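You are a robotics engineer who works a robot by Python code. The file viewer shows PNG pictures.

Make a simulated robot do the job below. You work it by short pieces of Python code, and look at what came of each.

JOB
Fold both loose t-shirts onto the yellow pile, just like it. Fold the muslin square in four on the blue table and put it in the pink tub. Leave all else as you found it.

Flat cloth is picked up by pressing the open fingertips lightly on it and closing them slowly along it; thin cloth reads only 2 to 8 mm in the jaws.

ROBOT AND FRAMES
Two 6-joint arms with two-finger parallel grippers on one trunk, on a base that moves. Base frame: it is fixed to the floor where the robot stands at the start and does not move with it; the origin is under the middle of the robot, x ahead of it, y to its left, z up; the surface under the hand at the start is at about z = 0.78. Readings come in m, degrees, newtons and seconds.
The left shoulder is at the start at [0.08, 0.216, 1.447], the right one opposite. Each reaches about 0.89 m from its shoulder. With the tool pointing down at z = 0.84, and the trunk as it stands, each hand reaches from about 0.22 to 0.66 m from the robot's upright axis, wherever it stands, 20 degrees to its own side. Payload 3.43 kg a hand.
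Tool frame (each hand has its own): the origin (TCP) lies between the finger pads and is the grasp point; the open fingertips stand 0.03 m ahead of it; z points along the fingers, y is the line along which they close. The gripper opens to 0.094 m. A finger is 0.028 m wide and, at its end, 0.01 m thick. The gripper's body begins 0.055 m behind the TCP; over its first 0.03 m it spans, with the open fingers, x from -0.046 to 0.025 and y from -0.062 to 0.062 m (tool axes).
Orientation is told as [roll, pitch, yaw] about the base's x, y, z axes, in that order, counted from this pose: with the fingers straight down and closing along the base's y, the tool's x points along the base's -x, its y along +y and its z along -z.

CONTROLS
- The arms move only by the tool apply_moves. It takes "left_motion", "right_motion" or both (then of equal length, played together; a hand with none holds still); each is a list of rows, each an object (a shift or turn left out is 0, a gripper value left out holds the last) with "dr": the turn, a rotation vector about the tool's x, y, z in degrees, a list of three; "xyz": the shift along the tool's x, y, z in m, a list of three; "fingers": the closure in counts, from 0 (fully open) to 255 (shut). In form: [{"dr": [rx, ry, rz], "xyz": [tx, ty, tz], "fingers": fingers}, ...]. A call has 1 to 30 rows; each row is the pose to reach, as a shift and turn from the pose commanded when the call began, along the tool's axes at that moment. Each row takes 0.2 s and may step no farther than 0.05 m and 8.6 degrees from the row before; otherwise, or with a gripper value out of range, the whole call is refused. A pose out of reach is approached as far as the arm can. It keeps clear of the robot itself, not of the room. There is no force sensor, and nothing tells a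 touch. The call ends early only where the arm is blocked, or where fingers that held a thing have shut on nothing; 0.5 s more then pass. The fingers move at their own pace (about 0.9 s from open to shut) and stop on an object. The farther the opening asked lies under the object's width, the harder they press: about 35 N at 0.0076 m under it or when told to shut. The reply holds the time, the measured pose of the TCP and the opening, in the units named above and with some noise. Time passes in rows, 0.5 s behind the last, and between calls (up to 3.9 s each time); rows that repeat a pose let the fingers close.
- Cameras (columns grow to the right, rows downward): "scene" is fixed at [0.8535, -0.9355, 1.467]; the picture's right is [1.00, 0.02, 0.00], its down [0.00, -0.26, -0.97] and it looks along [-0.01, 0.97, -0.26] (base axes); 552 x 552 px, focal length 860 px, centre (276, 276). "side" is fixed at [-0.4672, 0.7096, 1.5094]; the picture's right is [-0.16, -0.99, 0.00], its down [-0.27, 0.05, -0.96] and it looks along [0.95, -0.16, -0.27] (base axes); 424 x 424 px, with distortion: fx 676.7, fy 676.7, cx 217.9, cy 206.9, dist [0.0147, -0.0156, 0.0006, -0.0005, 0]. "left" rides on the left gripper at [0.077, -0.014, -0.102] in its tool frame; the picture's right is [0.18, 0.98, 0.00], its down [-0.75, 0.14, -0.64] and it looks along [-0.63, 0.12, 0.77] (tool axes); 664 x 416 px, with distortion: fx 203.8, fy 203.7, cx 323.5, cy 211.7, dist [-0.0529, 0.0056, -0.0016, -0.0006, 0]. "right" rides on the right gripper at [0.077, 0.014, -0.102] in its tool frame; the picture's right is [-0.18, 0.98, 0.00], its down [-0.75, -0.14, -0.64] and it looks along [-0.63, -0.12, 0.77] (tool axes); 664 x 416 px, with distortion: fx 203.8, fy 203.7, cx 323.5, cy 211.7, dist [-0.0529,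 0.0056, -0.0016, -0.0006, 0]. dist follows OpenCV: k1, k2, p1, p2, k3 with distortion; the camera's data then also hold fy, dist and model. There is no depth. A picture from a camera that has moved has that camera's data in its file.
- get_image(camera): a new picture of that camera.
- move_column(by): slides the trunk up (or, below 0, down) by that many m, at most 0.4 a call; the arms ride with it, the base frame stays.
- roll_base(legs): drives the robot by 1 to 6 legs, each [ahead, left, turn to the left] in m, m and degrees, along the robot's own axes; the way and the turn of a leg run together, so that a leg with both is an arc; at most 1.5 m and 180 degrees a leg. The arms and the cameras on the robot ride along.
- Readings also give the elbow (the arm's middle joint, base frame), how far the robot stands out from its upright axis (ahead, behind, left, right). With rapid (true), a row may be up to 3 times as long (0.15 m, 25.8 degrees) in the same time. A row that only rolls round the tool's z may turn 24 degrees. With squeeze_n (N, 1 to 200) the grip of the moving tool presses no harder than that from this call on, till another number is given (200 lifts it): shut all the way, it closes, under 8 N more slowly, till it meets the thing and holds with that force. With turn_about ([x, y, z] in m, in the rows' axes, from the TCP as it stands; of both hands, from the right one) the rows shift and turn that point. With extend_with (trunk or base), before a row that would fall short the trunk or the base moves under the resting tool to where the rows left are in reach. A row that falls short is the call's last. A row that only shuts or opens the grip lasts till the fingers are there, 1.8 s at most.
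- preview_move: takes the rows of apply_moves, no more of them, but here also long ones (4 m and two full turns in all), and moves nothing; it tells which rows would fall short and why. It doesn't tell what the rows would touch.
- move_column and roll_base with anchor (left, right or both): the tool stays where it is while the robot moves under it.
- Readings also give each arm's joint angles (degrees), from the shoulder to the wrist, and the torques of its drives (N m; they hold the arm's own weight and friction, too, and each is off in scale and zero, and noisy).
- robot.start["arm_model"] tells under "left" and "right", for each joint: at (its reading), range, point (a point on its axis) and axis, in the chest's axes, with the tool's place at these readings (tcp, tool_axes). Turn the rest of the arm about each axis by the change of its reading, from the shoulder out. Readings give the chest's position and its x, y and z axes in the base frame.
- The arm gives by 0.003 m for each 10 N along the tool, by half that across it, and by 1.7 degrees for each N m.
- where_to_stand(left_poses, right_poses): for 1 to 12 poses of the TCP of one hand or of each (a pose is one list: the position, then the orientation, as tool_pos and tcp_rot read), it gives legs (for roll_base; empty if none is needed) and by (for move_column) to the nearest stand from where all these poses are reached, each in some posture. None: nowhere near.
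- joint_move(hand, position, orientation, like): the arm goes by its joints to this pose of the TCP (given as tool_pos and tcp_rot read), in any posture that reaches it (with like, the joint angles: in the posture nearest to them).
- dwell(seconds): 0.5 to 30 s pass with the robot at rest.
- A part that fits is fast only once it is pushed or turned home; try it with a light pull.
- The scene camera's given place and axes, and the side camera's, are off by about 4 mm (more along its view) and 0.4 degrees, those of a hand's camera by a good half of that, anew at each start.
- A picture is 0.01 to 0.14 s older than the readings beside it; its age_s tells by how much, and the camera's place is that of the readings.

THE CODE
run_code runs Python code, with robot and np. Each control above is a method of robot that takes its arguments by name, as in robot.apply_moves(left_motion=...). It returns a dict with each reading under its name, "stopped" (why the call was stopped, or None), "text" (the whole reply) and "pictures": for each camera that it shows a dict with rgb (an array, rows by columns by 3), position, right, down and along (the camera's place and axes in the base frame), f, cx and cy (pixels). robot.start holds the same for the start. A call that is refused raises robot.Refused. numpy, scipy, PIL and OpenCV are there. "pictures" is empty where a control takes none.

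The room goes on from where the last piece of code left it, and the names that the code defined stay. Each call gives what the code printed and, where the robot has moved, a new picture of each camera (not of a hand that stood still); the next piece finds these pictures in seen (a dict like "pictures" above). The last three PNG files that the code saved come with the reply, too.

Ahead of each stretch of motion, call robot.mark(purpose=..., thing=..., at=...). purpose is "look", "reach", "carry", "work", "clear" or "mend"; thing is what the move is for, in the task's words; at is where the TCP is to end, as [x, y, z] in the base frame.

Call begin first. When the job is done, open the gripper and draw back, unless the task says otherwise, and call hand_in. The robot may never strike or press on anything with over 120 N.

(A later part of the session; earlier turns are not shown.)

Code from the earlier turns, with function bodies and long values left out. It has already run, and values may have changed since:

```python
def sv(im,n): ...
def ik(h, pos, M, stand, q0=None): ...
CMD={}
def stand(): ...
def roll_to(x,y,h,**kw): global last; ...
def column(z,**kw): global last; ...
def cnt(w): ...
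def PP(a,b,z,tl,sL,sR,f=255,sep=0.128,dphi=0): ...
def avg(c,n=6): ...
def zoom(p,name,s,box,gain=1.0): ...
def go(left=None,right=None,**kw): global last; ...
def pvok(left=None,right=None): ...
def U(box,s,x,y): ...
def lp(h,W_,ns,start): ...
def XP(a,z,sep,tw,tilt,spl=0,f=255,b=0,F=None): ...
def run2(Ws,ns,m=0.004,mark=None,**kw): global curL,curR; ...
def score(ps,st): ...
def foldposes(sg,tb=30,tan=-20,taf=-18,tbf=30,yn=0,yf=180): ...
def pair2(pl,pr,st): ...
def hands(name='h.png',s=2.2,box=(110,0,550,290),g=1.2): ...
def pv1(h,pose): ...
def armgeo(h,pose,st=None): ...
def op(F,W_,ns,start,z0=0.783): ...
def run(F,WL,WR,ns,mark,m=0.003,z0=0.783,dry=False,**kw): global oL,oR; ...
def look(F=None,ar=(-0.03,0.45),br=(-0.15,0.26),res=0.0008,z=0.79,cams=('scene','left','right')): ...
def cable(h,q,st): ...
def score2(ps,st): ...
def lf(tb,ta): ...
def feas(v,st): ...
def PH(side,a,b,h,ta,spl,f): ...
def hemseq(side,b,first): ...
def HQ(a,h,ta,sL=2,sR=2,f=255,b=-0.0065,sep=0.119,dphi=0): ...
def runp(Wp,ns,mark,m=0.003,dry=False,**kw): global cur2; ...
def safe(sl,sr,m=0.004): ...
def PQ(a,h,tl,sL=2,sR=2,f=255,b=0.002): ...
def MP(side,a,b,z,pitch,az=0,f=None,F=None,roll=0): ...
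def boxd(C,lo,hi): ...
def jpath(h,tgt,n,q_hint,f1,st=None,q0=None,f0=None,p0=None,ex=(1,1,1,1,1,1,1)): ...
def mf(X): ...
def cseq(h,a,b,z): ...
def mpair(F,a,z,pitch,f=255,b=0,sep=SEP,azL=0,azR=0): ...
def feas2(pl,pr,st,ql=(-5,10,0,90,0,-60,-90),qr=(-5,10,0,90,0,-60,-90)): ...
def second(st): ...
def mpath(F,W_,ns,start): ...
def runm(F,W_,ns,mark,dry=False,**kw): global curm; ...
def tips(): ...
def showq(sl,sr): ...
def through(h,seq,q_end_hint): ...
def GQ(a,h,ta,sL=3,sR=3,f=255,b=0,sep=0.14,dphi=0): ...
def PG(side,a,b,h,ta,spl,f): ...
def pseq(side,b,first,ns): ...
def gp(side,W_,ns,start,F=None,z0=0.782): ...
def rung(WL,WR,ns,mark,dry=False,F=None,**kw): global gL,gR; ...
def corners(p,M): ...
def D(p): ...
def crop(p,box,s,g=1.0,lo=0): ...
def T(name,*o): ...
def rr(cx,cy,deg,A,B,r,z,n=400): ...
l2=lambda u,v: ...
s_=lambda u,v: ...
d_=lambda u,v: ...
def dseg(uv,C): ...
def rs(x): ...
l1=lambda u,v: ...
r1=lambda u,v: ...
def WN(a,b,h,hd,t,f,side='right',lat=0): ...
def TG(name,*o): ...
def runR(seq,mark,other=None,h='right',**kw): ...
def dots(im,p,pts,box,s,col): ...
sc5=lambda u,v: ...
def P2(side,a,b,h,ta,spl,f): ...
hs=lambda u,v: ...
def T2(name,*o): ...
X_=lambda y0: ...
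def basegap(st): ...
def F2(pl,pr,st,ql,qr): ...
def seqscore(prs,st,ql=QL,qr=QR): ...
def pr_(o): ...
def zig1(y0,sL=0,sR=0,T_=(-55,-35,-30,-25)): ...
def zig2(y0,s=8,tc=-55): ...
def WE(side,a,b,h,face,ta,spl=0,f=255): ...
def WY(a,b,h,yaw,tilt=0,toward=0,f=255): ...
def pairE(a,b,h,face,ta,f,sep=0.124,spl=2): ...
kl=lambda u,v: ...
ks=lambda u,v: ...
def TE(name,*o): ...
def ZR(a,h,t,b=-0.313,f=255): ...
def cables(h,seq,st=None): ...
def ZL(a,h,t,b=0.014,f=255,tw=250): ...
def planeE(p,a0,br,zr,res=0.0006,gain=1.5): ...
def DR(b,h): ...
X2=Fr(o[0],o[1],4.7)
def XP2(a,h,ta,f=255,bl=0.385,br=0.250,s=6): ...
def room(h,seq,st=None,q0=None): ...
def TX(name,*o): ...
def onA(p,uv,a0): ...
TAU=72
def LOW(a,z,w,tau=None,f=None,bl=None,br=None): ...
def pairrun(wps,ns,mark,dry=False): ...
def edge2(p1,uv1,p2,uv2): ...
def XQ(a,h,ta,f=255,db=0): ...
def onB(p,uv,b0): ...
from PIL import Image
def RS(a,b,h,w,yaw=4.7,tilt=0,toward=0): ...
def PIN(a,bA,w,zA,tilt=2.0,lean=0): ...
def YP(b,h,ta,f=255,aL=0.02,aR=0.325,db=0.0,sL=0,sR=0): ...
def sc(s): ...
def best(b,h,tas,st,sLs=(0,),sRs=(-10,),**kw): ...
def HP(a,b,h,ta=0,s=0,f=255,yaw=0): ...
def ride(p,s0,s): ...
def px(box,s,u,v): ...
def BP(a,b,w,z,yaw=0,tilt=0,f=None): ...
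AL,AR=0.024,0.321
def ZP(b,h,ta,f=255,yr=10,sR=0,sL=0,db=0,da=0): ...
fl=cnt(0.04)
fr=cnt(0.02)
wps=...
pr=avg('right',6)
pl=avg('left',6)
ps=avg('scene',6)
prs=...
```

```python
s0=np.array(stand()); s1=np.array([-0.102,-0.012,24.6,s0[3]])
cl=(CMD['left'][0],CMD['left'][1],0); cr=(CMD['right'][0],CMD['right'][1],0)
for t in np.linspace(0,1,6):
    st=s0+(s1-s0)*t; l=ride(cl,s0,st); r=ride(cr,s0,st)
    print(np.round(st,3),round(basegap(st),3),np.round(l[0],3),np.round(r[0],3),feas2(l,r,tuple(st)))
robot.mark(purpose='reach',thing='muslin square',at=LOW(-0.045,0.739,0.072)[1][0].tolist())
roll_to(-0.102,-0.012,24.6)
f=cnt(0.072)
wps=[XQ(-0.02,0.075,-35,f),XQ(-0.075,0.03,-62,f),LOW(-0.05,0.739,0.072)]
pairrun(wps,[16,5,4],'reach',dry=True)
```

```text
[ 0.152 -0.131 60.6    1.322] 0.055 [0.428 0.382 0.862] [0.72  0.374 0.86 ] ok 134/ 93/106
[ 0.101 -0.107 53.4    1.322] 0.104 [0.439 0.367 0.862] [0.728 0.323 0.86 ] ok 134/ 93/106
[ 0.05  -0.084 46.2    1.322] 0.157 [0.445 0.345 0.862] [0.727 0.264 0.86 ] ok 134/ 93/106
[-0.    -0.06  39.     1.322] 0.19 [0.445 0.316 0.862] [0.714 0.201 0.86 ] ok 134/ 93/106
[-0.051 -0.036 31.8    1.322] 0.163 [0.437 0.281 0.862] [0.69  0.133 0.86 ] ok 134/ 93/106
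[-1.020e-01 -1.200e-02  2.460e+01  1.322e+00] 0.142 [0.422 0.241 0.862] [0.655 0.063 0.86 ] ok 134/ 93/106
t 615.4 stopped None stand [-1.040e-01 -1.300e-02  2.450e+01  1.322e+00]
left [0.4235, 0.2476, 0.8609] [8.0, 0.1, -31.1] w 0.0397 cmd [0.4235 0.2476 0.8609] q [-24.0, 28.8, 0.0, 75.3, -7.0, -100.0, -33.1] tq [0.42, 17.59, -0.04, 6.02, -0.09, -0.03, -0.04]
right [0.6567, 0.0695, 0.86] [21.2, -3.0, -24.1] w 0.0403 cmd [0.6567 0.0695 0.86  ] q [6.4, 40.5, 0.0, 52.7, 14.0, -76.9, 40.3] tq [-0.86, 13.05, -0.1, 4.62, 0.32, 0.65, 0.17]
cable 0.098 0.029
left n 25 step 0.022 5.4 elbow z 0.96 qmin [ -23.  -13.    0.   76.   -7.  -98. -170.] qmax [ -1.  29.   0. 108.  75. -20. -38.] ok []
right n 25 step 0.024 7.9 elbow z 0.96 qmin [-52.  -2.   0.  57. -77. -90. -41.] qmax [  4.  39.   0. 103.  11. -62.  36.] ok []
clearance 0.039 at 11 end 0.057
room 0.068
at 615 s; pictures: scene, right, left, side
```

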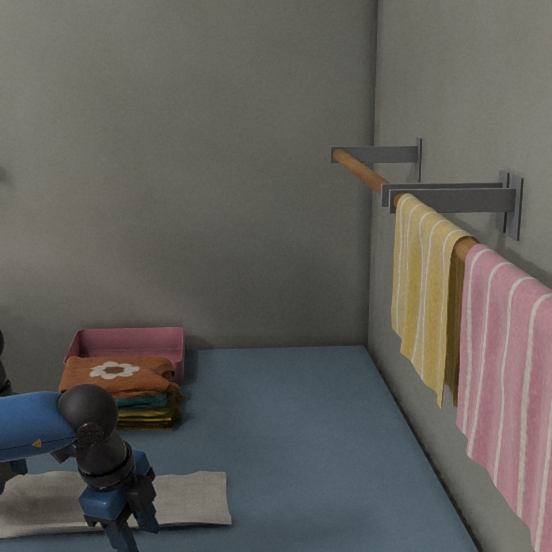

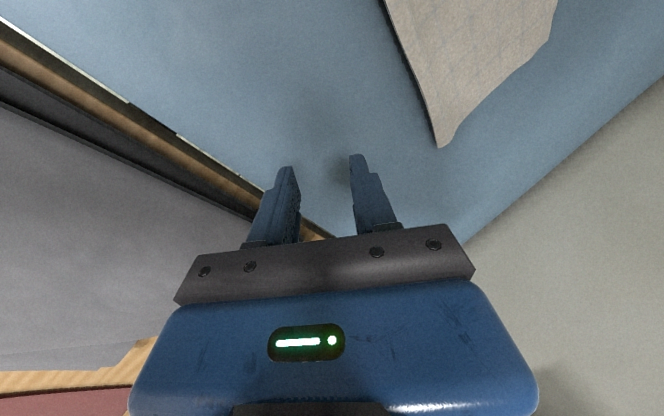

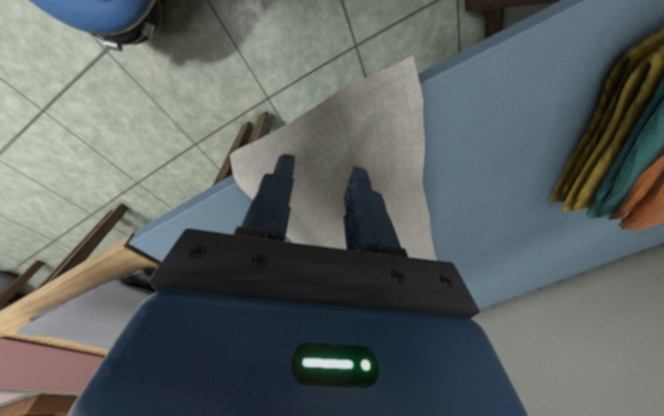

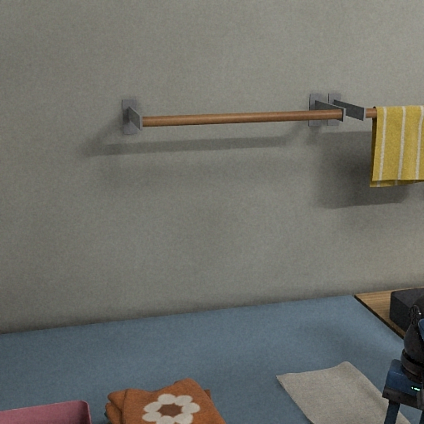

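```python
st=stand()
for z in (1.22,1.27,1.322,1.38,1.44):
    for k,p in (('pre',LOW(-0.05,0.739,0.072)),('mid',XQ(-0.075,0.03,-62)),('in',LOW(0.002,0.743,0.072)),('cl',LOW(-0.014,0.771,0.003)),('hang',XQ(-0.03,0.35,-69)),('d2',XQ(0.215,0.13,-46))):
        a=ik('left',p[0][0],p[0][1],(st[0],st[1],st[2],z),(-5,0,0,100,50,-30,-140)); b=ik('right',p[1][0],p[1][1],(st[0],st[1],st[2],z),(-50,0,0,100,-70,-60,-40))
        print(z,k,np.round(a[0]),np.round(a[1],3),np.round(b[0]),np.round(b[1],3))
```

```text
1.22 pre [  -3.  -10.    0.  105.   41.  -30. -132.] 0.0 [-48.  -1.   0.  96. -68. -68. -12.] 0.0
1.22 mid [  -1.  -12.    0.  121.   25.  -51. -115.] 0.0 [-51.  -1.   0. 109. -56. -80. -25.] 0.0
1.22 in [  -5.   -3.    0.   98.   36.  -29. -127.] 0.0 [-41.   3.   0.  92. -66. -61. -15.] 0.0
1.22 cl [  -4.   -7.    0.  101.   39.  -29. -130.] 0.0 [-44.   1.   0.  94. -68. -64. -13.] 0.0
1.22 hang [ -3.  27.   0. 140.  18. -99. -93.] 0.0 [ -46.   31.    0.  130.  -58. -102.  -72.] 0.0
1.22 d2 [ -12.   45.    0.   66.   10.  -67. -100.] 0.0 [-17.  38.   0.  81. -23. -78. -59.] 0.0
1.27 pre [  -3.   -9.    0.   95.   54.  -24. -147.] 0.0 [-48.  -0.   0.  86. -72. -65.  -3.] 0.0
1.27 mid [  -1.  -13.    0.  112.   29.  -43. -121.] 0.0 [-51.  -2.   0. 101. -58. -75. -18.] 0.0
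1.27 in [  -5.   -2.    0.   88.   49.  -22. -141.] 0.0 [-41.   4.   0.  82. -71. -58.  -5.] 0.0
1.27 cl [  -4.   -6.    0.   91.   52.  -23. -145.] 0.0 [-44.   2.   0.  83. -72. -61.  -3.] 0.0
1.27 hang [ -3.  18.   0. 139.  18. -90. -96.] 0.0 [-46.  23.   0. 129. -57. -97. -64.] 0.0
1.27 d2 [ -12.   43.    0.   61.   10.  -59. -101.] 0.0 [-17.  35.   0.  76. -24. -72. -56.] 0.0
1.322 pre [  -3.   -7.    0.   83.   76.  -20. -170.] 0.0 [-48.   2.   0.  73. -77. -62.   8.] 0.0
1.322 mid [  -1.  -13.    0.  103.   35.  -35. -129.] 0.0 [-51.  -2.   0.  92. -60. -70.  -9.] 0.0
1.322 in [  -5.    1.    0.   76.   73.  -18. -167.] 0.0 [-41.   6.   0.  69. -78. -55.   7.] 0.0
1.322 cl [  -4.   -3.    0.   79.   75.  -19. -170.] 0.0 [-44.   4.   0.  71. -78. -58.   8.] 0.0
1.322 hang [  -3.   10.    0.  137.   19.  -79. -100.] 0.0 [-46.  16.   0. 127. -56. -92. -57.] 0.0
1.322 d2 [ -12.   43.    0.   53.   12.  -51. -103.] 0.0 [-17.  33.   0.  70. -25. -64. -52.] 0.0
1.38 pre [  -4.   -4.    0.   74.   76.  -17. -171.] 0.008 [-48.   8.   0.  54. -84. -60.  23.] 0.0
1.38 mid [  -1.  -11.    0.   90.   47.  -27. -142.] 0.0 [-51.   0.   0.  79. -64. -65.   1.] 0.0
1.38 in [  -6.    4.    0.   66.   77.  -15. -171.] 0.009 [-41.  12.   0.  50. -88. -53.  23.] 0.0
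1.38 cl [  -5.   -0.    0.   70.   76.  -16. -171.] 0.009 [-44.  10.   0.  51. -87. -56.  24.] 0.0
1.38 hang [  -3.    2.    0.  132.   20.  -68. -104.] 0.0 [-46.   9.   0. 123. -56. -86. -48.] 0.0
1.38 d2 [ -12.   45.    0.   39.   14.  -39. -107.] 0.0 [-17.  33.   0.  60. -28. -55. -47.] 0.0
1.44 pre [  -6.   -0.    0.   64.   76.  -13. -171.] 0.019 [-48.  25.   0.  12. -99. -60.  52.] 0.003
1.44 mid [  -1.   -7.    0.   75.   69.  -20. -167.] 0.0 [-51.   5.   0.  62. -70. -60.  14.] 0.0
1.44 in [  -8.    7.    0.   55.   76.  -12. -171.] 0.022 [ -40.   27.    0.   12. -104.  -53.   51.] 0.008
1.44 cl [  -7.    4.    0.   59.   76.  -12. -171.] 0.021 [ -44.   25.    0.   12. -102.  -56.   52.] 0.007
1.44 hang [  -3.   -3.    0.  126.   22.  -57. -109.] 0.0 [-46.   4.   0. 117. -58. -80. -38.] 0.0
1.44 d2 [ -12.   52.    0.   12.   25.  -20. -119.] 0.011 [-17.  35.   0.  45. -34. -44. -38.] 0.0
at 615 s; pictures: none, as the robot has not moved
```

```python
wps=[XQ(-0.01,0.08,-33,f),XQ(-0.068,0.055,-60,f)]
pairrun(wps,[16,5],'reach')
column(1.27)
pairrun([LOW(-0.045,0.739,0.072)],[3],'reach')
pr=avg('right',8); pl=avg('left',8)
sv(np.vstack([np.asarray(crop(pl,(160,40,500,260),3.6,1.4)),np.asarray(crop(pr,(160,40,500,260),3.6,1.4))]),'c.png')
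```

```text
cable 0.098 0.035
left n 21 step 0.019 5.4 elbow z 0.96 qmin [ -23.  -12.    0.   76.   -7.  -99. -121.] qmax [ -2.  29.   0. 108.  28. -41. -38.] ok []
right n 21 step 0.023 7.8 elbow z 0.96 qmin [-50.  -2.   0.  57. -56. -91. -43.] qmax [  4.  39.   0. 103.  11. -72.  36.] ok []
clearance 0.041 at 11 end 0.057
room 0.072
t 620.2 stopped None stand [-1.040e-01 -1.300e-02  2.450e+01  1.322e+00]
left [0.3187, 0.3267, 0.8514] [60.2, -1.5, -87.9] w 0.0716 cmd [0.3179 0.3271 0.852 ] q [-2.1, -12.7, 0.0, 108.3, 28.6, -40.7, -121.6] tq [0.24, 5.38, -0.1, 6.58, 0.38, 0.58, 0.02]
right [0.3306, 0.1821, 0.8522] [-60.0, -1.6, 97.4] w 0.0722 cmd [0.3298 0.1824 0.852 ] q [-50.2, -2.1, 0.0, 98.2, -56.1, -72.9, -15.9] tq [-0.8, 5.3, 0.02, 4.46, -1.09, 0.56, 0.01]
t 621.4 stopped None stand [-1.04e-01 -1.30e-02  2.45e+01  1.27e+00]
left [0.3187, 0.3267, 0.801] [60.1, -1.5, -87.9] w 0.0716 cmd [0.3187 0.3267 0.801 ] q [-2.1, -12.6, 0.0, 108.4, 28.4, -41.0, -121.4] tq [0.48, 5.52, -0.09, 6.51, 0.64, 0.76, -0.09]
right [0.33, 0.1823, 0.8007] [-60.0, -1.6, 97.4] w 0.0722 cmd [0.33   0.1823 0.8007] q [-50.3, -2.1, 0.0, 98.1, -56.1, -73.0, -15.9] tq [-1.48, 5.44, 0.31, 4.29, -1.23, 0.58, -0.01]
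cable 0.132 0.036
left n 3 step 0.012 4.0 elbow z 0.91 qmin [  -3.  -11.    0.   94.   34.  -35. -146.] qmax [  -2.   -9.    0.  104.   53.  -24. -127.] ok []
right n 3 step 0.012 4.0 elbow z 0.91 qmin [-49.  -1.   0.  85. -72. -69. -12.] qmax [-47.   0.   0.  94. -61. -64.  -3.] ok []
clearance 0.057 at 0 end 0.057
room 0.076
t 622.5 stopped None stand [-1.04e-01 -1.30e-02  2.45e+01  1.27e+00]
left [0.3492, 0.3301, 0.782] [72.1, -0.8, -88.1] w 0.0716 cmd [0.3493 0.3297 0.7825] q [-2.8, -9.7, 0.0, 95.3, 54.0, -23.7, -147.1] tq [0.38, 5.4, -0.1, 6.87, 0.43, 0.36, 0.01]
right [0.3617, 0.1854, 0.7825] [-72.0, -1.1, 97.5] w 0.0722 cmd [0.3612 0.185  0.7825] q [-48.1, -0.2, 0.0, 85.8, -72.2, -64.6, -2.6] tq [-1.98, 5.59, 0.27, 4.13, -1.26, 0.47, 0.06]
at 622 s; pictures: scene, right, left, side, c.png
```

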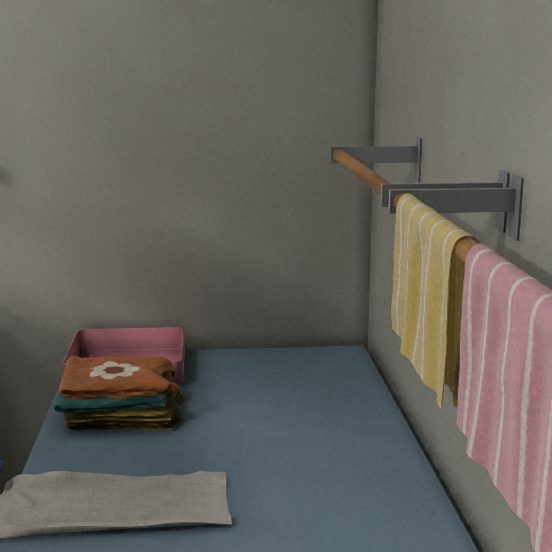

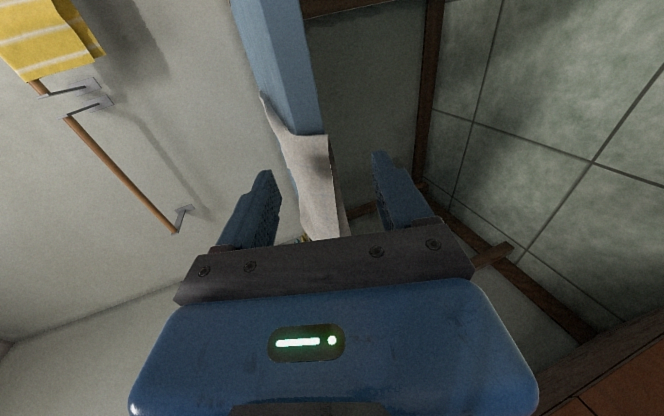

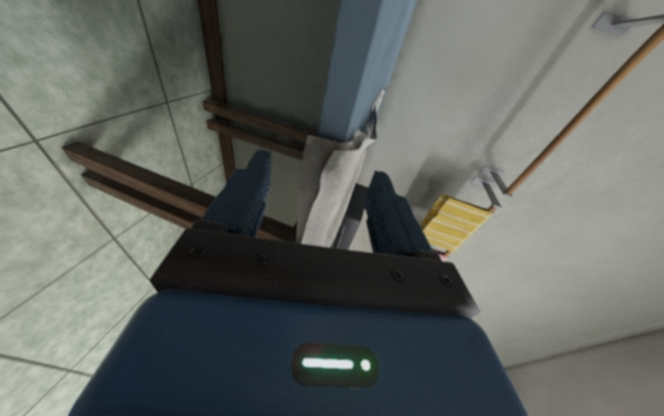

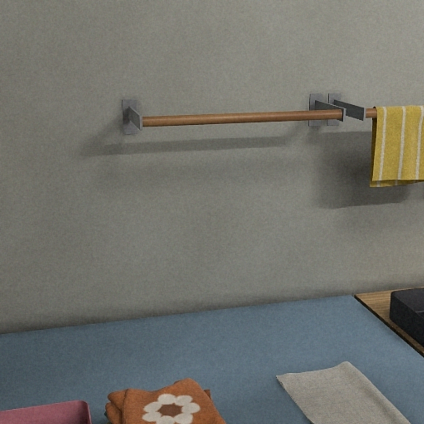

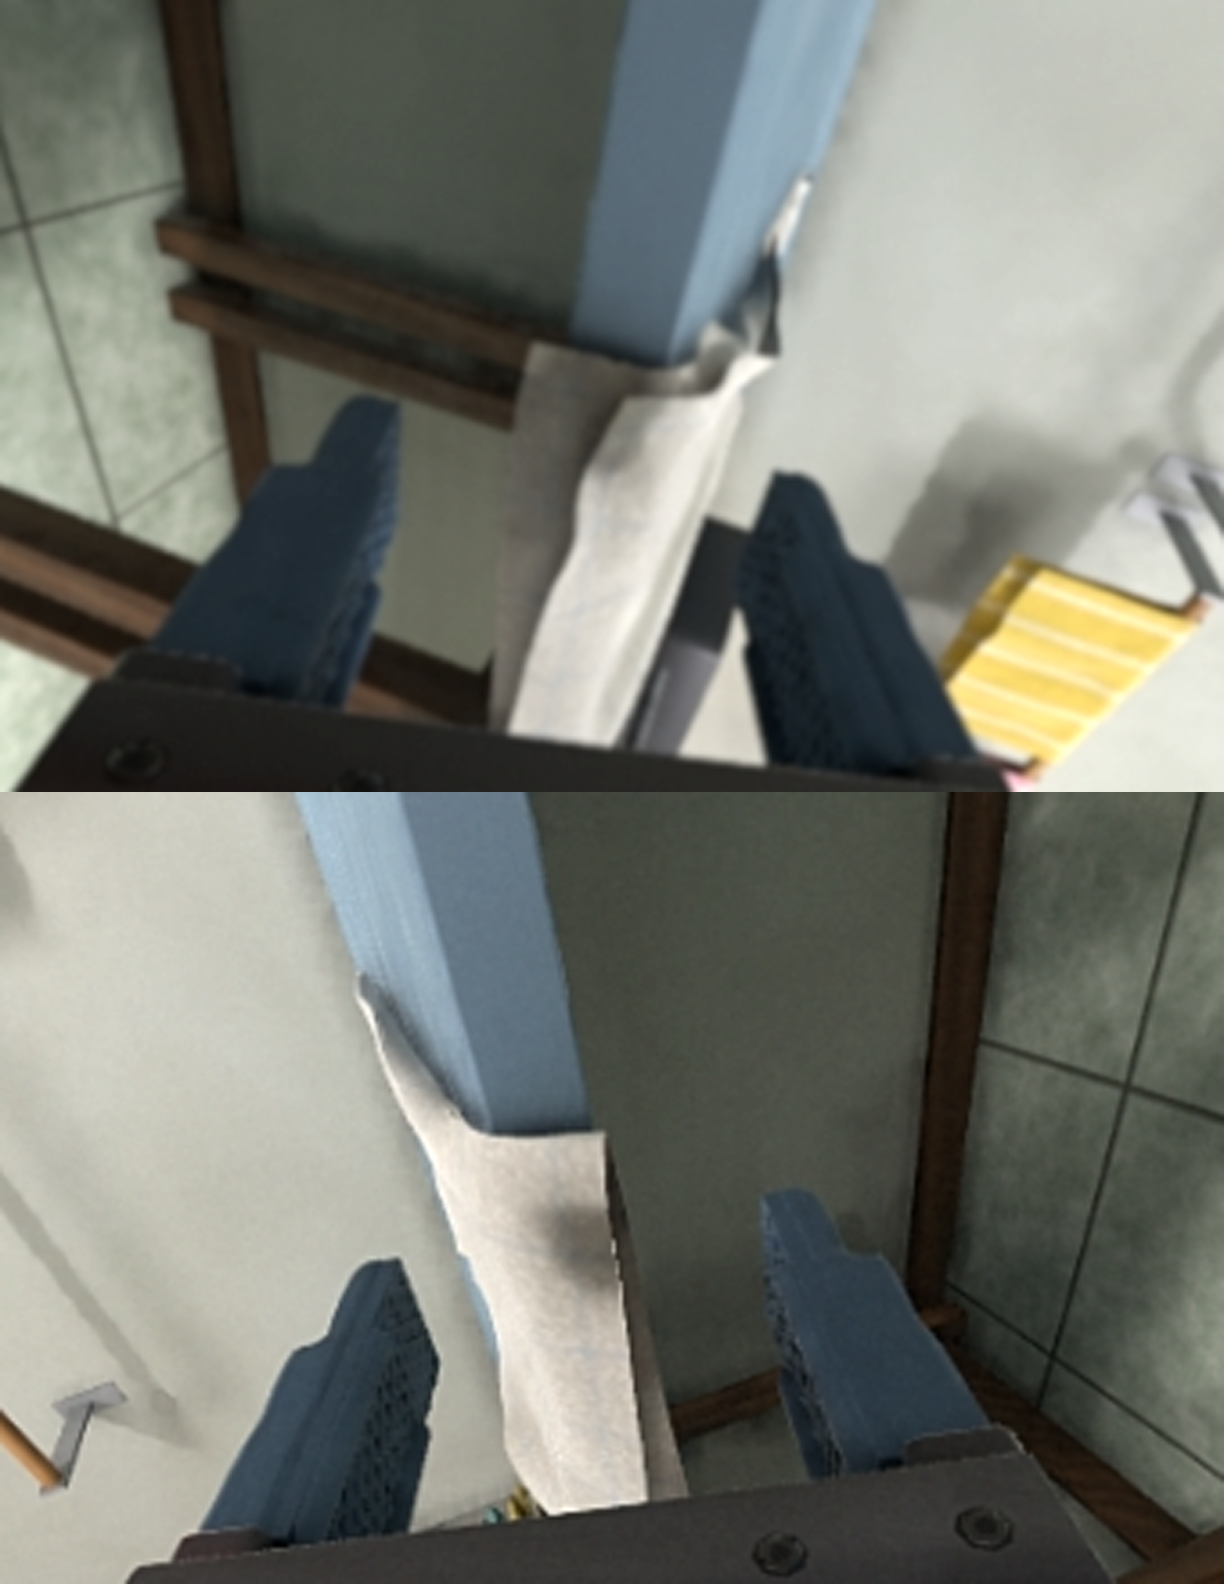

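```python
def AB(p): 
    q=np.ravel(X2.inv(p[:2])); return np.round([q[0],q[1],p[2]],4).tolist()
import inspect
for nm,P,uv,bs in [('L low corner',pl,px((160,40),3.6,532,342),(0.345,0.352,0.36)),('L top corner',pl,px((160,40),3.6,625,398),(0.343,0.35)),('L top edge2',pl,px((160,40),3.6,580,490),(0.32,0.335)),('L top peak',pl,px((160,40),3.6,775,358),(0.343,0.35)),('L table top edge',pl,px((160,40),3.6,680,340),(0.355,0.365)),('R corner',pr,px((160,40),3.6,605,340),(0.17,0.18,0.19)),('R edge',pr,px((160,40),3.6,620,480),(0.20,0.22))]:
    for b in bs:
        p=np.ravel(onB(P,uv,b)); print(nm,b,np.round(p,4))
```

```text
L low corner 0.345 [0.0098 0.7405]
L low corner 0.352 [-0.0062  0.746 ]
L low corner 0.36 [-0.0246  0.7522]
L top corner 0.343 [1.000e-04 7.684e-01]
L top corner 0.35 [-0.0146  0.7712]
L top edge2 0.32 [-0.008   0.7641]
L top edge2 0.335 [-0.031   0.7693]
L top peak 0.343 [0.055  0.7983]
L top peak 0.35 [0.0353 0.7983]
L table top edge 0.355 [0.0135 0.7757]
L table top edge 0.365 [-0.0135  0.7793]
R corner 0.17 [-0.013  0.758]
R corner 0.18 [0.0111 0.7513]
R corner 0.19 [0.0353 0.7447]
R edge 0.2 [-0.0193  0.7621]
R edge 0.22 [0.0117 0.7541]
at 622 s; pictures: none, as the robot has not moved
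```

```python
def LW(l,r): return (LOW(*l)[0],LOW(*r)[1])
W=[LW((-0.02,0.734,0.072),(-0.02,0.738,0.072)),LW((0.018,0.734,0.072),(0.011,0.741,0.072)),LW((0.017,0.741,0.072),(0.008,0.748,0.072)),LW((0.008,0.746,0.072),(0.003,0.751,0.072)),
   LW((-0.003,0.752,0.072),(-0.003,0.754,0.072)),LW((-0.008,0.762,0.060),(-0.008,0.763,0.060)),LW((-0.008,0.772,0.046),(-0.008,0.772,0.046)),LW((-0.007,0.778,0.032),(-0.007,0.778,0.032))]
pairrun(W,[2,3,1,1,1,1,1,2],'reach')
pr=avg('right',8); pl=avg('left',8)
sv(np.vstack([np.asarray(crop(pl,(220,80,440,240),5,1.4)),np.asarray(crop(pr,(220,80,440,240),5,1.4))]),'c.png')
```

```text
cable 0.128 0.045
left n 12 step 0.016 0.0 elbow z 0.91 qmin [  -6.   -7.    0.   83.   45.  -25. -146.] qmax [  -4.    1.    0.   94.   54.  -21. -137.] ok []
right n 12 step 0.013 0.0 elbow z 0.91 qmin [-45.   1.   0.  81. -72. -62.  -8.] qmax [-39.   4.   0.  87. -70. -56.  -3.] ok []
clearance 0.057 at 0 end 0.057
room 0.048
t 625.9 stopped None stand [-1.04e-01 -1.30e-02  2.45e+01  1.27e+00]
left [0.3803, 0.3321, 0.8018] [71.9, -0.8, -88.1] w 0.0317 cmd [0.381  0.3323 0.8025] q [-4.5, -5.5, 0.0, 94.9, 44.7, -25.0, -136.9] tq [0.66, 7.3, -0.1, 6.98, 0.6, 0.61, -0.09]
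right [0.3926, 0.1878, 0.8025] [-72.3, -0.9, 97.5] w 0.0321 cmd [0.3929 0.1876 0.8025] q [-43.6, 1.3, 0.0, 87.4, -70.5, -61.3, -7.6] tq [-1.07, 5.23, 0.15, 4.79, -1.17, 0.51, -0.02]
at 626 s; pictures: scene, right, left, side, c.png
```

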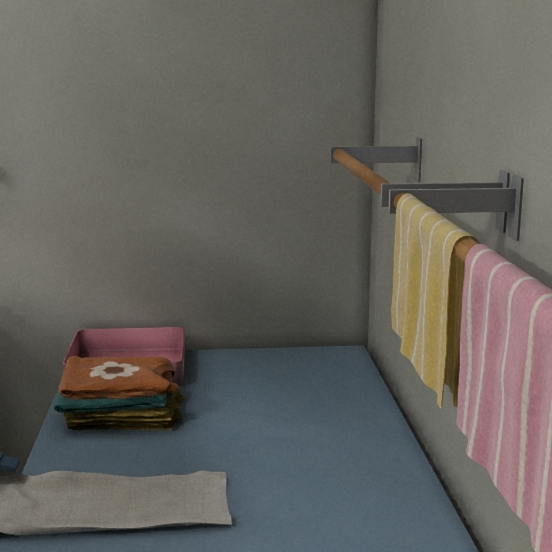

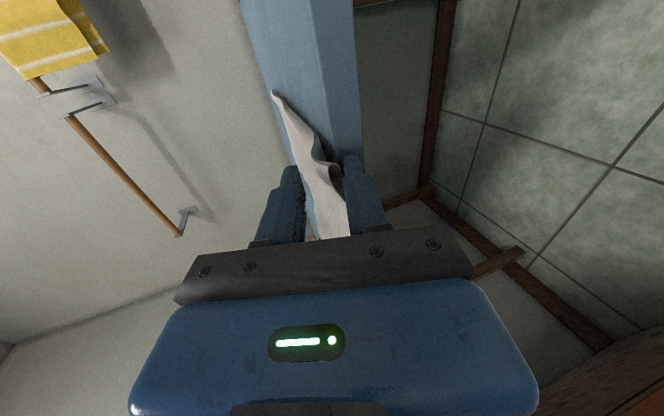

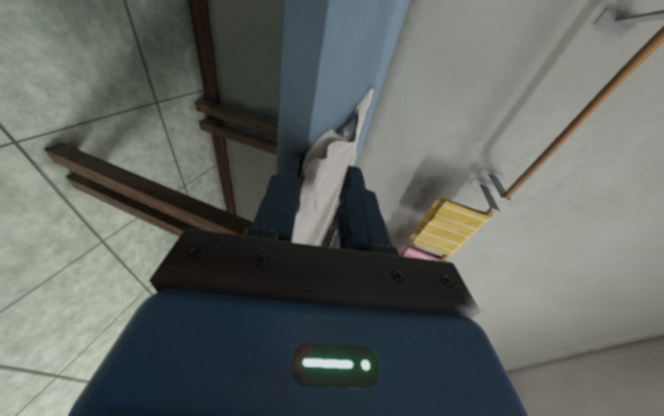

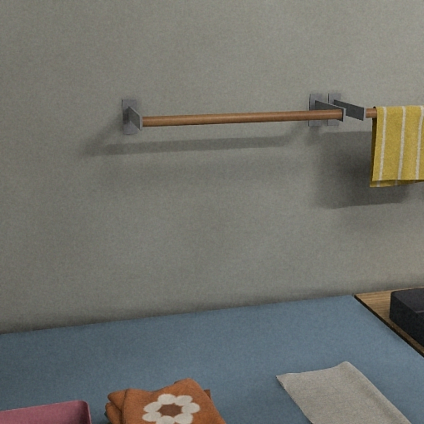

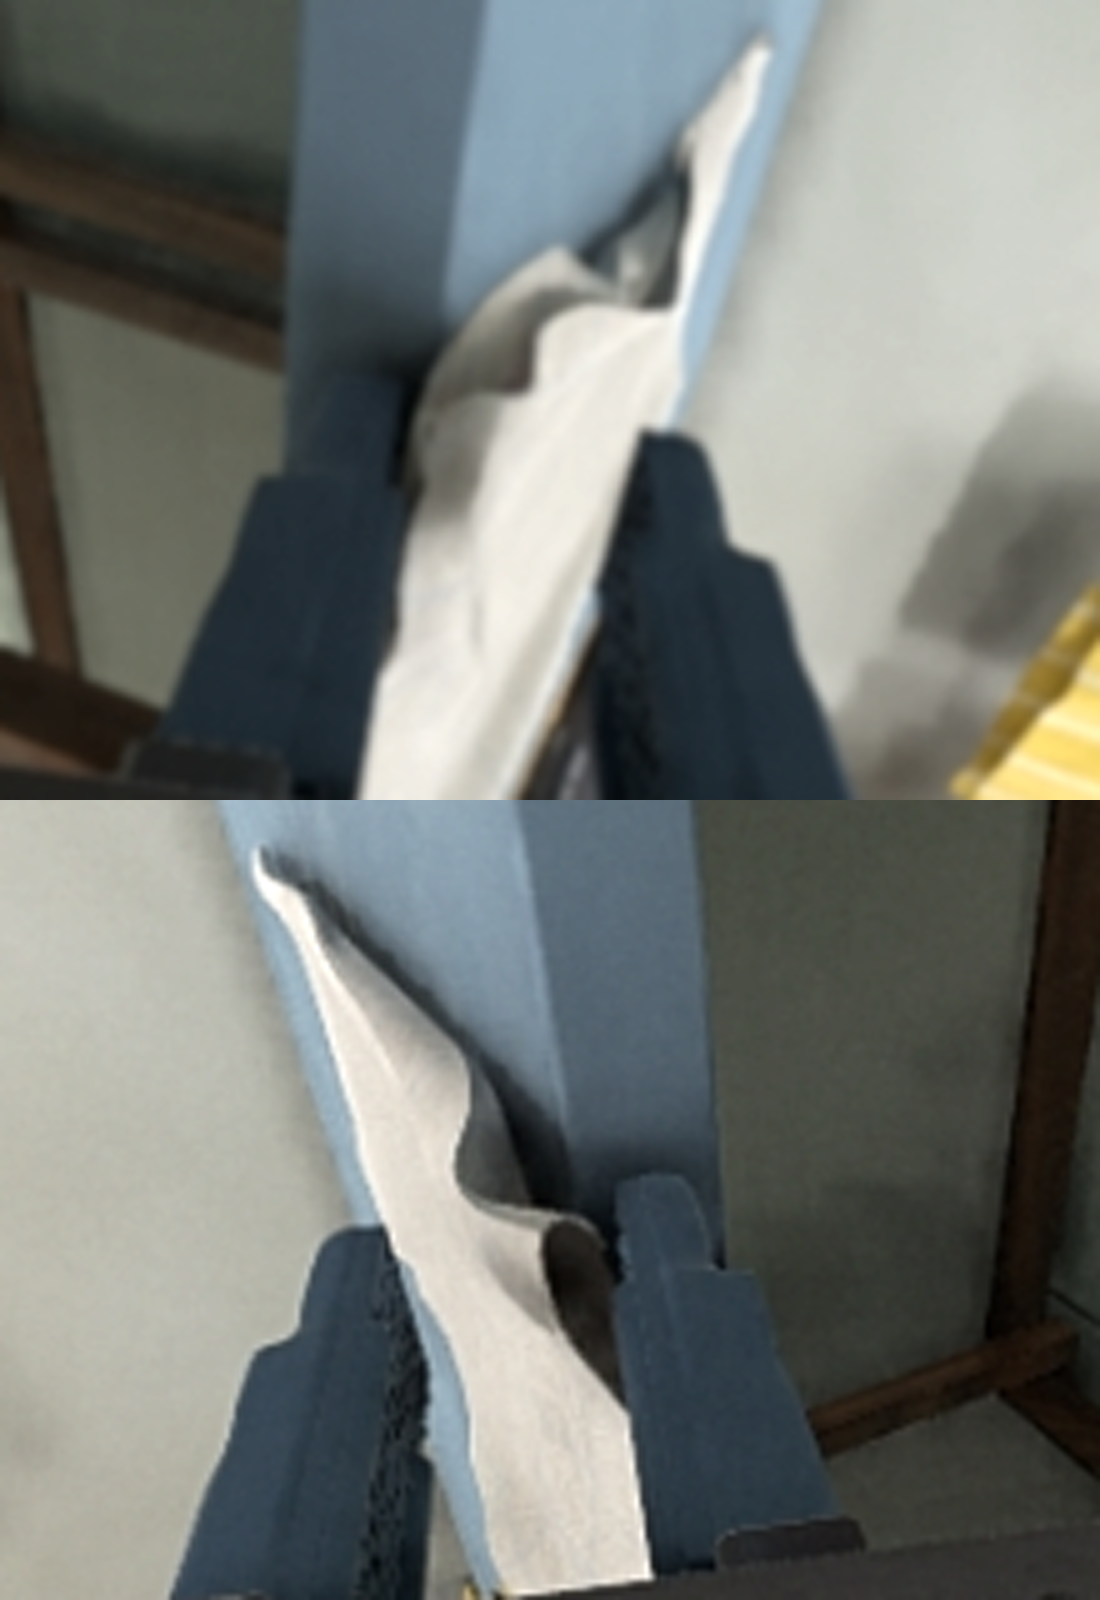

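```python
for nm,P,uv,bs in [('L top corner',pl,px((220,80),5,533,392),(0.335,0.342,0.35)),('L low corner',pl,px((220,80),5,412,440),(0.34,0.347,0.352)),('L low finger tip',pl,px((220,80),5,403,382),(0.348,)),('L up finger tip',pl,px((220,80),5,640,430),(0.348,)),('R fold tip',pr,px((220,80),5,560,420),(0.172,0.18,0.186)),('R low finger tip',pr,px((220,80),5,617,385),(0.178,))]:
    for b in bs:
        p=np.ravel(onB(P,uv,b)); print(nm,b,np.round(p,4))
ps=avg('scene',8); sv(crop(ps,(0,440,80,540),11,1.5),'s.png')
sv(crop(avg('left',16),(290,115,370,205),12,1.5),'c.png')
```

```text
L top corner 0.335 [0.0284 0.7841]
L top corner 0.342 [0.0153 0.7869]
L top corner 0.35 [2.000e-04 7.902e-01]
L low corner 0.34 [-0.0062  0.7755]
L low corner 0.347 [-0.0171  0.7793]
L low corner 0.352 [-0.0249  0.7821]
L low finger tip 0.348 [-0.0052  0.7727]
L up finger tip 0.348 [0.0033 0.8061]
R fold tip 0.172 [-0.0214  0.7897]
R fold tip 0.18 [-0.0078  0.7861]
R fold tip 0.186 [0.0025 0.7835]
R low finger tip 0.178 [-0.0072  0.7771]
at 626 s; pictures: s.png, c.png
```

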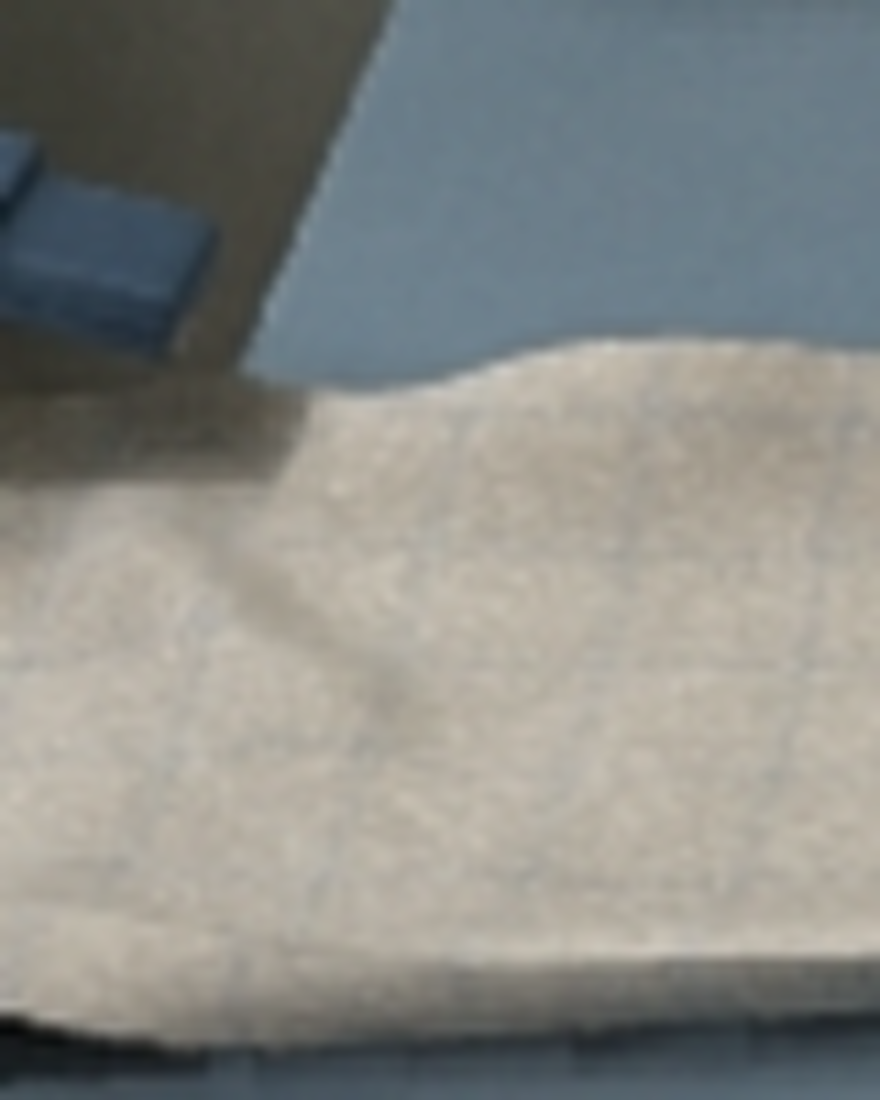

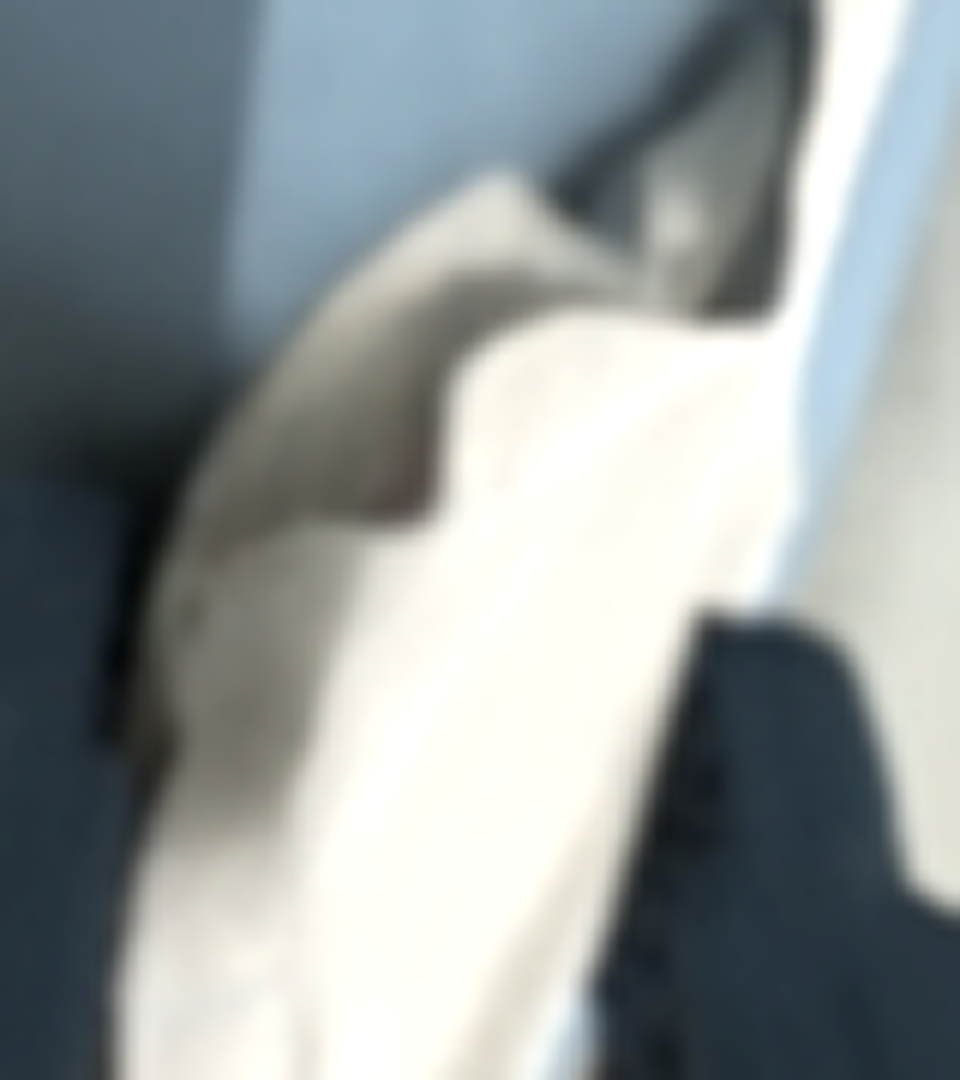

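```python
W=[LW((-0.005,0.780,0.016),(-0.006,0.779,0.016)),LW((-0.005,0.781,0.005,None,255),(-0.006,0.780,0.005,None,255)),LW((-0.005,0.781,0.003,None,255),(-0.006,0.780,0.003,None,255)),XQ(0.0,0.02,-69),XQ(0.012,0.055,-64)]
pairrun(W,[2,1,2,2,2],'work')
pr=avg('right',8); pl=avg('left',8); ps=avg('scene',6)
sv(np.vstack([np.asarray(crop(pl,(200,60,440,240),4.5,1.2)),np.asarray(crop(pr,(200,60,440,240),4.5,1.2))]),'c.png')
zoom(ps,'s.png',4,(0,400,276,552),1.3)
```

```text
cable 0.128 0.051
left n 9 step 0.022 2.5 elbow z 0.91 qmin [  -6.   -5.    0.   92.   24.  -42. -141.] qmax [  -4.   -1.    0.  103.   48.  -24. -114.] ok []
right n 9 step 0.022 2.5 elbow z 0.91 qmin [-43.   2.   0.  85. -71. -66. -26.] qmax [-39.   4.   0.  98. -54. -60.  -6.] ok []
clearance 0.057 at 0 end 0.057
room 0.084
t 628.2 stopped None stand [-1.04e-01 -1.30e-02  2.45e+01  1.27e+00]
left [0.3962, 0.3332, 0.8503] [64.0, -1.1, -87.9] w 0.0038 cmd [0.3966 0.3335 0.8501] q [-5.8, -1.6, 0.0, 104.3, 23.2, -42.0, -114.1] tq [0.33, 8.58, -0.06, 6.77, 0.4, 0.73, 0.0]
right [0.4088, 0.189, 0.8501] [-64.1, -1.4, 97.6] w 0.0025 cmd [0.4085 0.1889 0.8501] q [-39.8, 3.0, 0.0, 99.0, -54.5, -66.3, -26.1] tq [-0.73, 6.25, 0.59, 4.24, -1.08, 0.76, 0.02]
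at 639 s; pictures: scene, right, left, side, c.png, s.png
```

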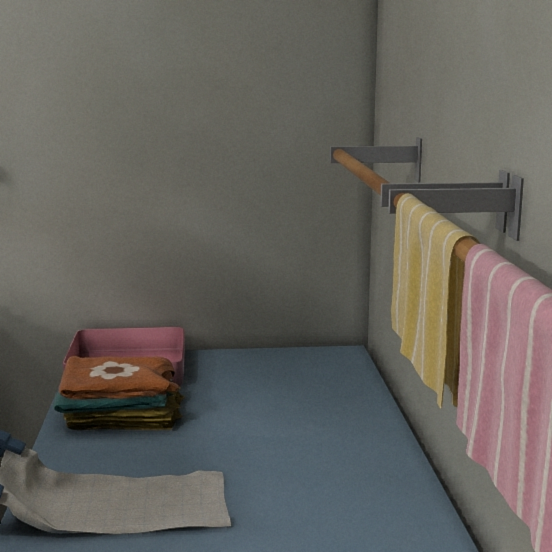

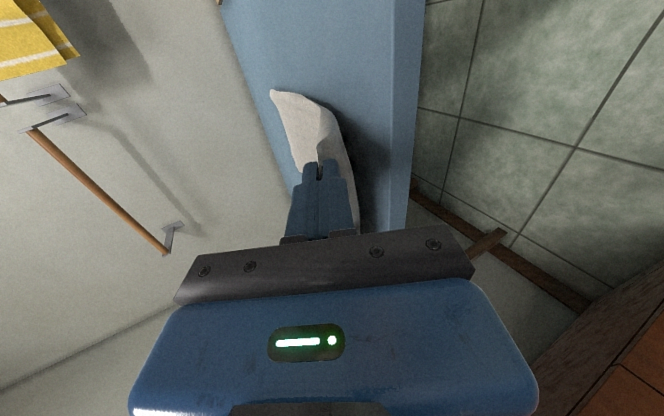

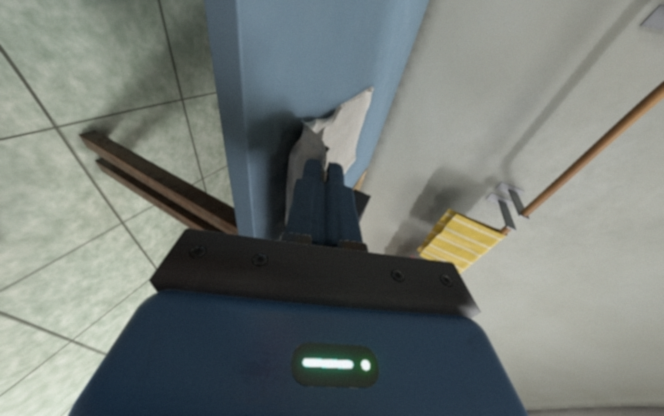

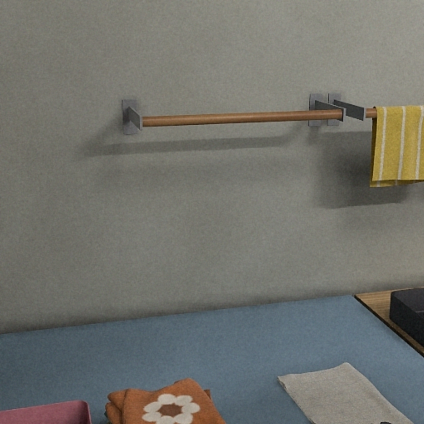

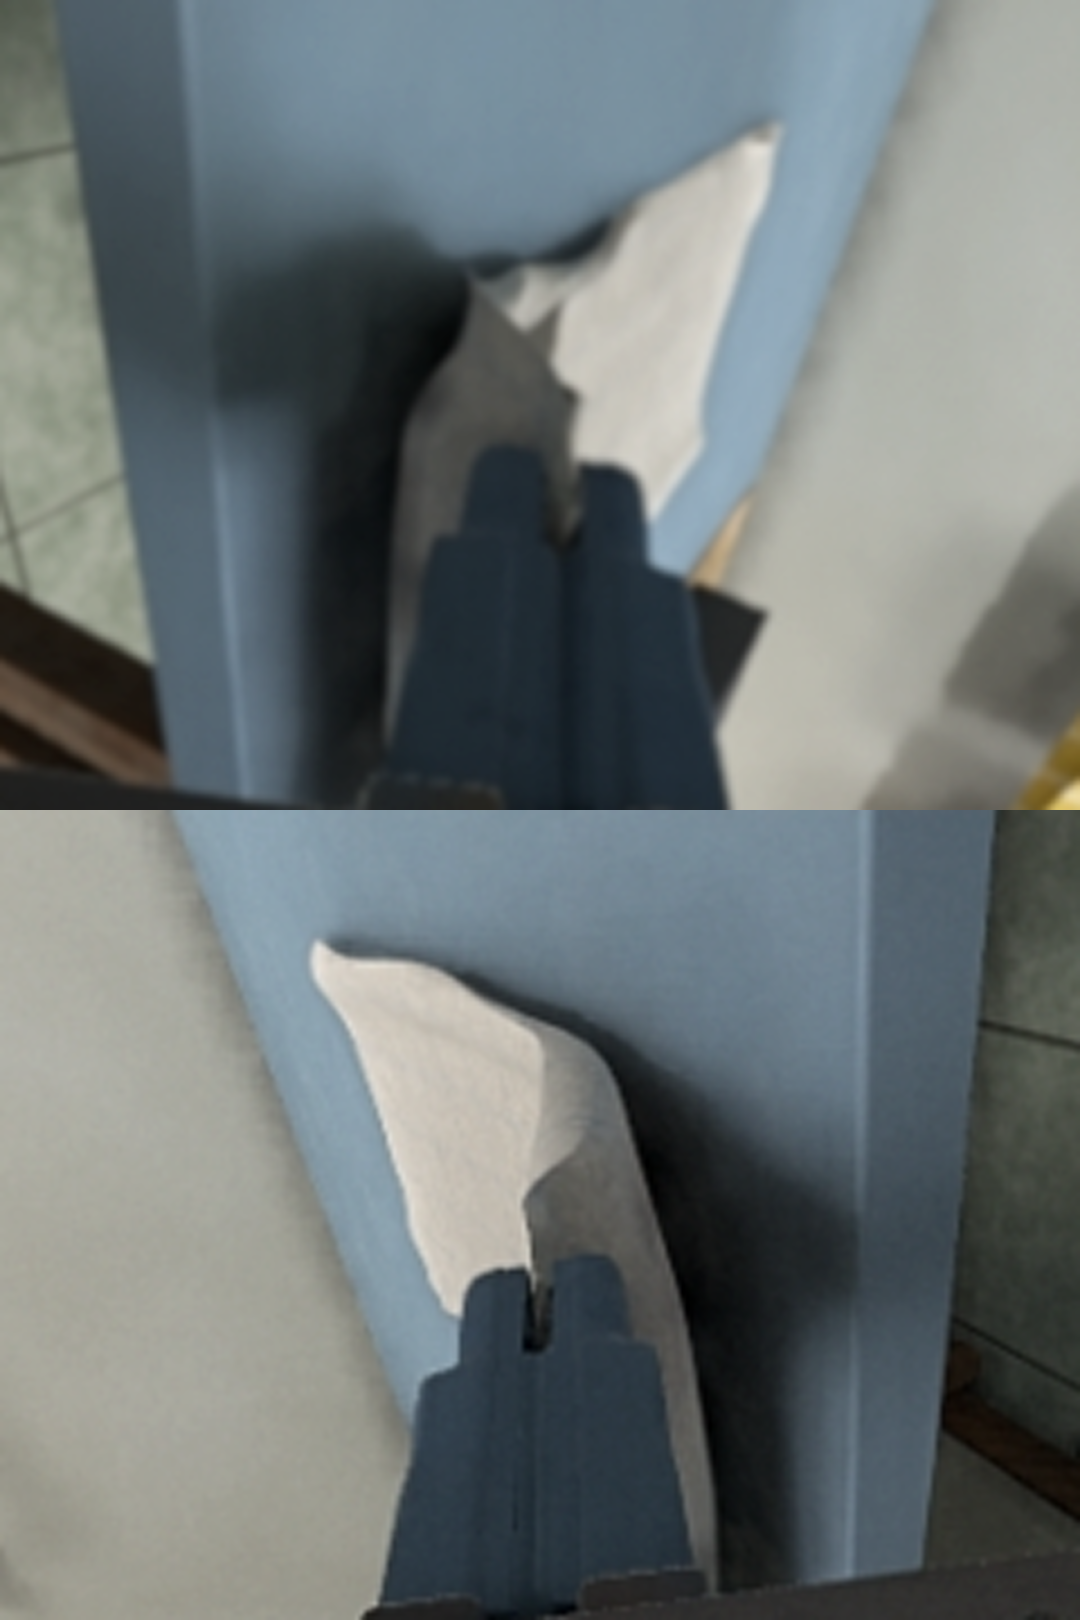

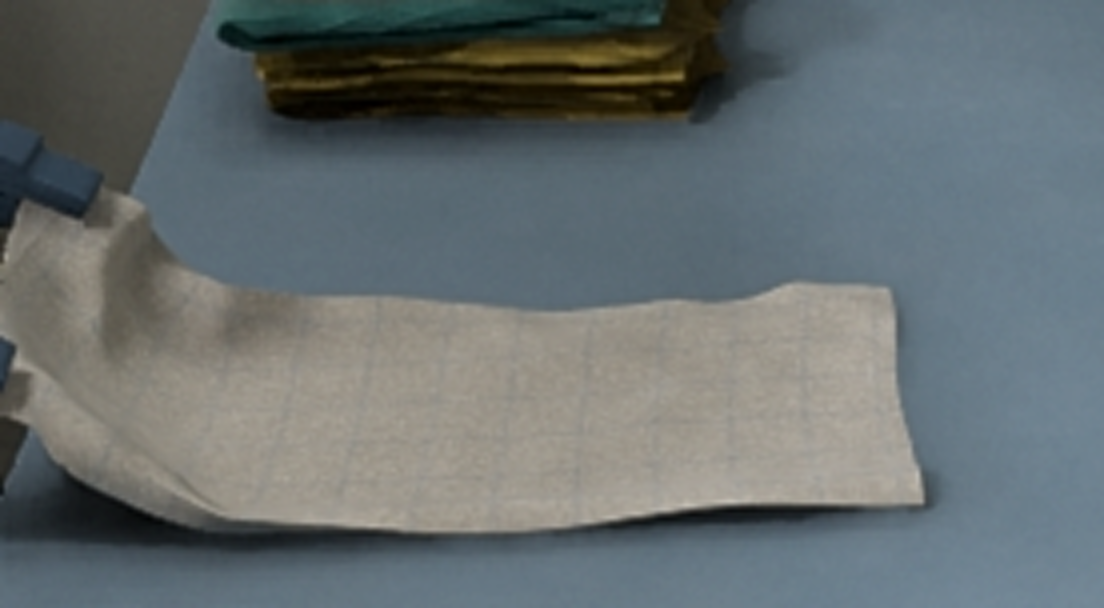

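```python
pairrun([XQ(0.06,0.20,-56),XQ(0.04,0.335,-63),XQ(-0.005,0.362,-68),XQ(-0.045,0.352,-70)],[6,6,4,4],'work')
robot.dwell(seconds=0.5) if False else None
pr=avg('right',6); pl=avg('left',6); ps=avg('scene',4); pd=avg('side',4)
c=np.vstack([np.asarray(pl['rgb']),np.asarray(pr['rgb'])]).astype(np.uint8); Image.fromarray(c).resize((1328,1664),Image.LANCZOS).save('h.png')
zoom(pd,'d.png',4,(224,174,424,424),1.3)
```

```text
cable 0.125 0.037
left n 20 step 0.029 1.3 elbow z 0.91 qmin [  -8.    3.    0.  105.   13.  -91. -110.] qmax [ -2.  27.   0. 142.  20. -48. -96.] ok []
right n 20 step 0.029 1.3 elbow z 0.91 qmin [-49.   6.   0. 101. -59. -98. -67.] qmax [-32.  28.   0. 131. -38. -68. -32.] ok []
clearance 0.057 at 0 end 0.057
room 0.100
t 649.3 stopped None stand [-1.04e-01 -1.30e-02  2.45e+01  1.27e+00]
left [0.3382, 0.3276, 1.1438] [70.1, -1.0, -88.3] w 0.0038 cmd [0.3386 0.3288 1.1442] q [-2.4, 15.4, 0.0, 143.5, 19.3, -90.1, -96.2] tq [0.79, 11.42, -0.09, 3.75, 0.0, 0.92, -0.04]
right [0.3497, 0.184, 1.1442] [-69.8, -1.0, 97.7] w 0.0025 cmd [0.3505 0.1841 1.1442] q [-49.5, 21.9, 0.0, 131.5, -59.7, -97.8, -64.6] tq [-1.08, 7.23, 0.35, 2.14, -0.84, 1.22, 0.07]
at 650 s; pictures: scene, right, left, side, h.png, d.png
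```

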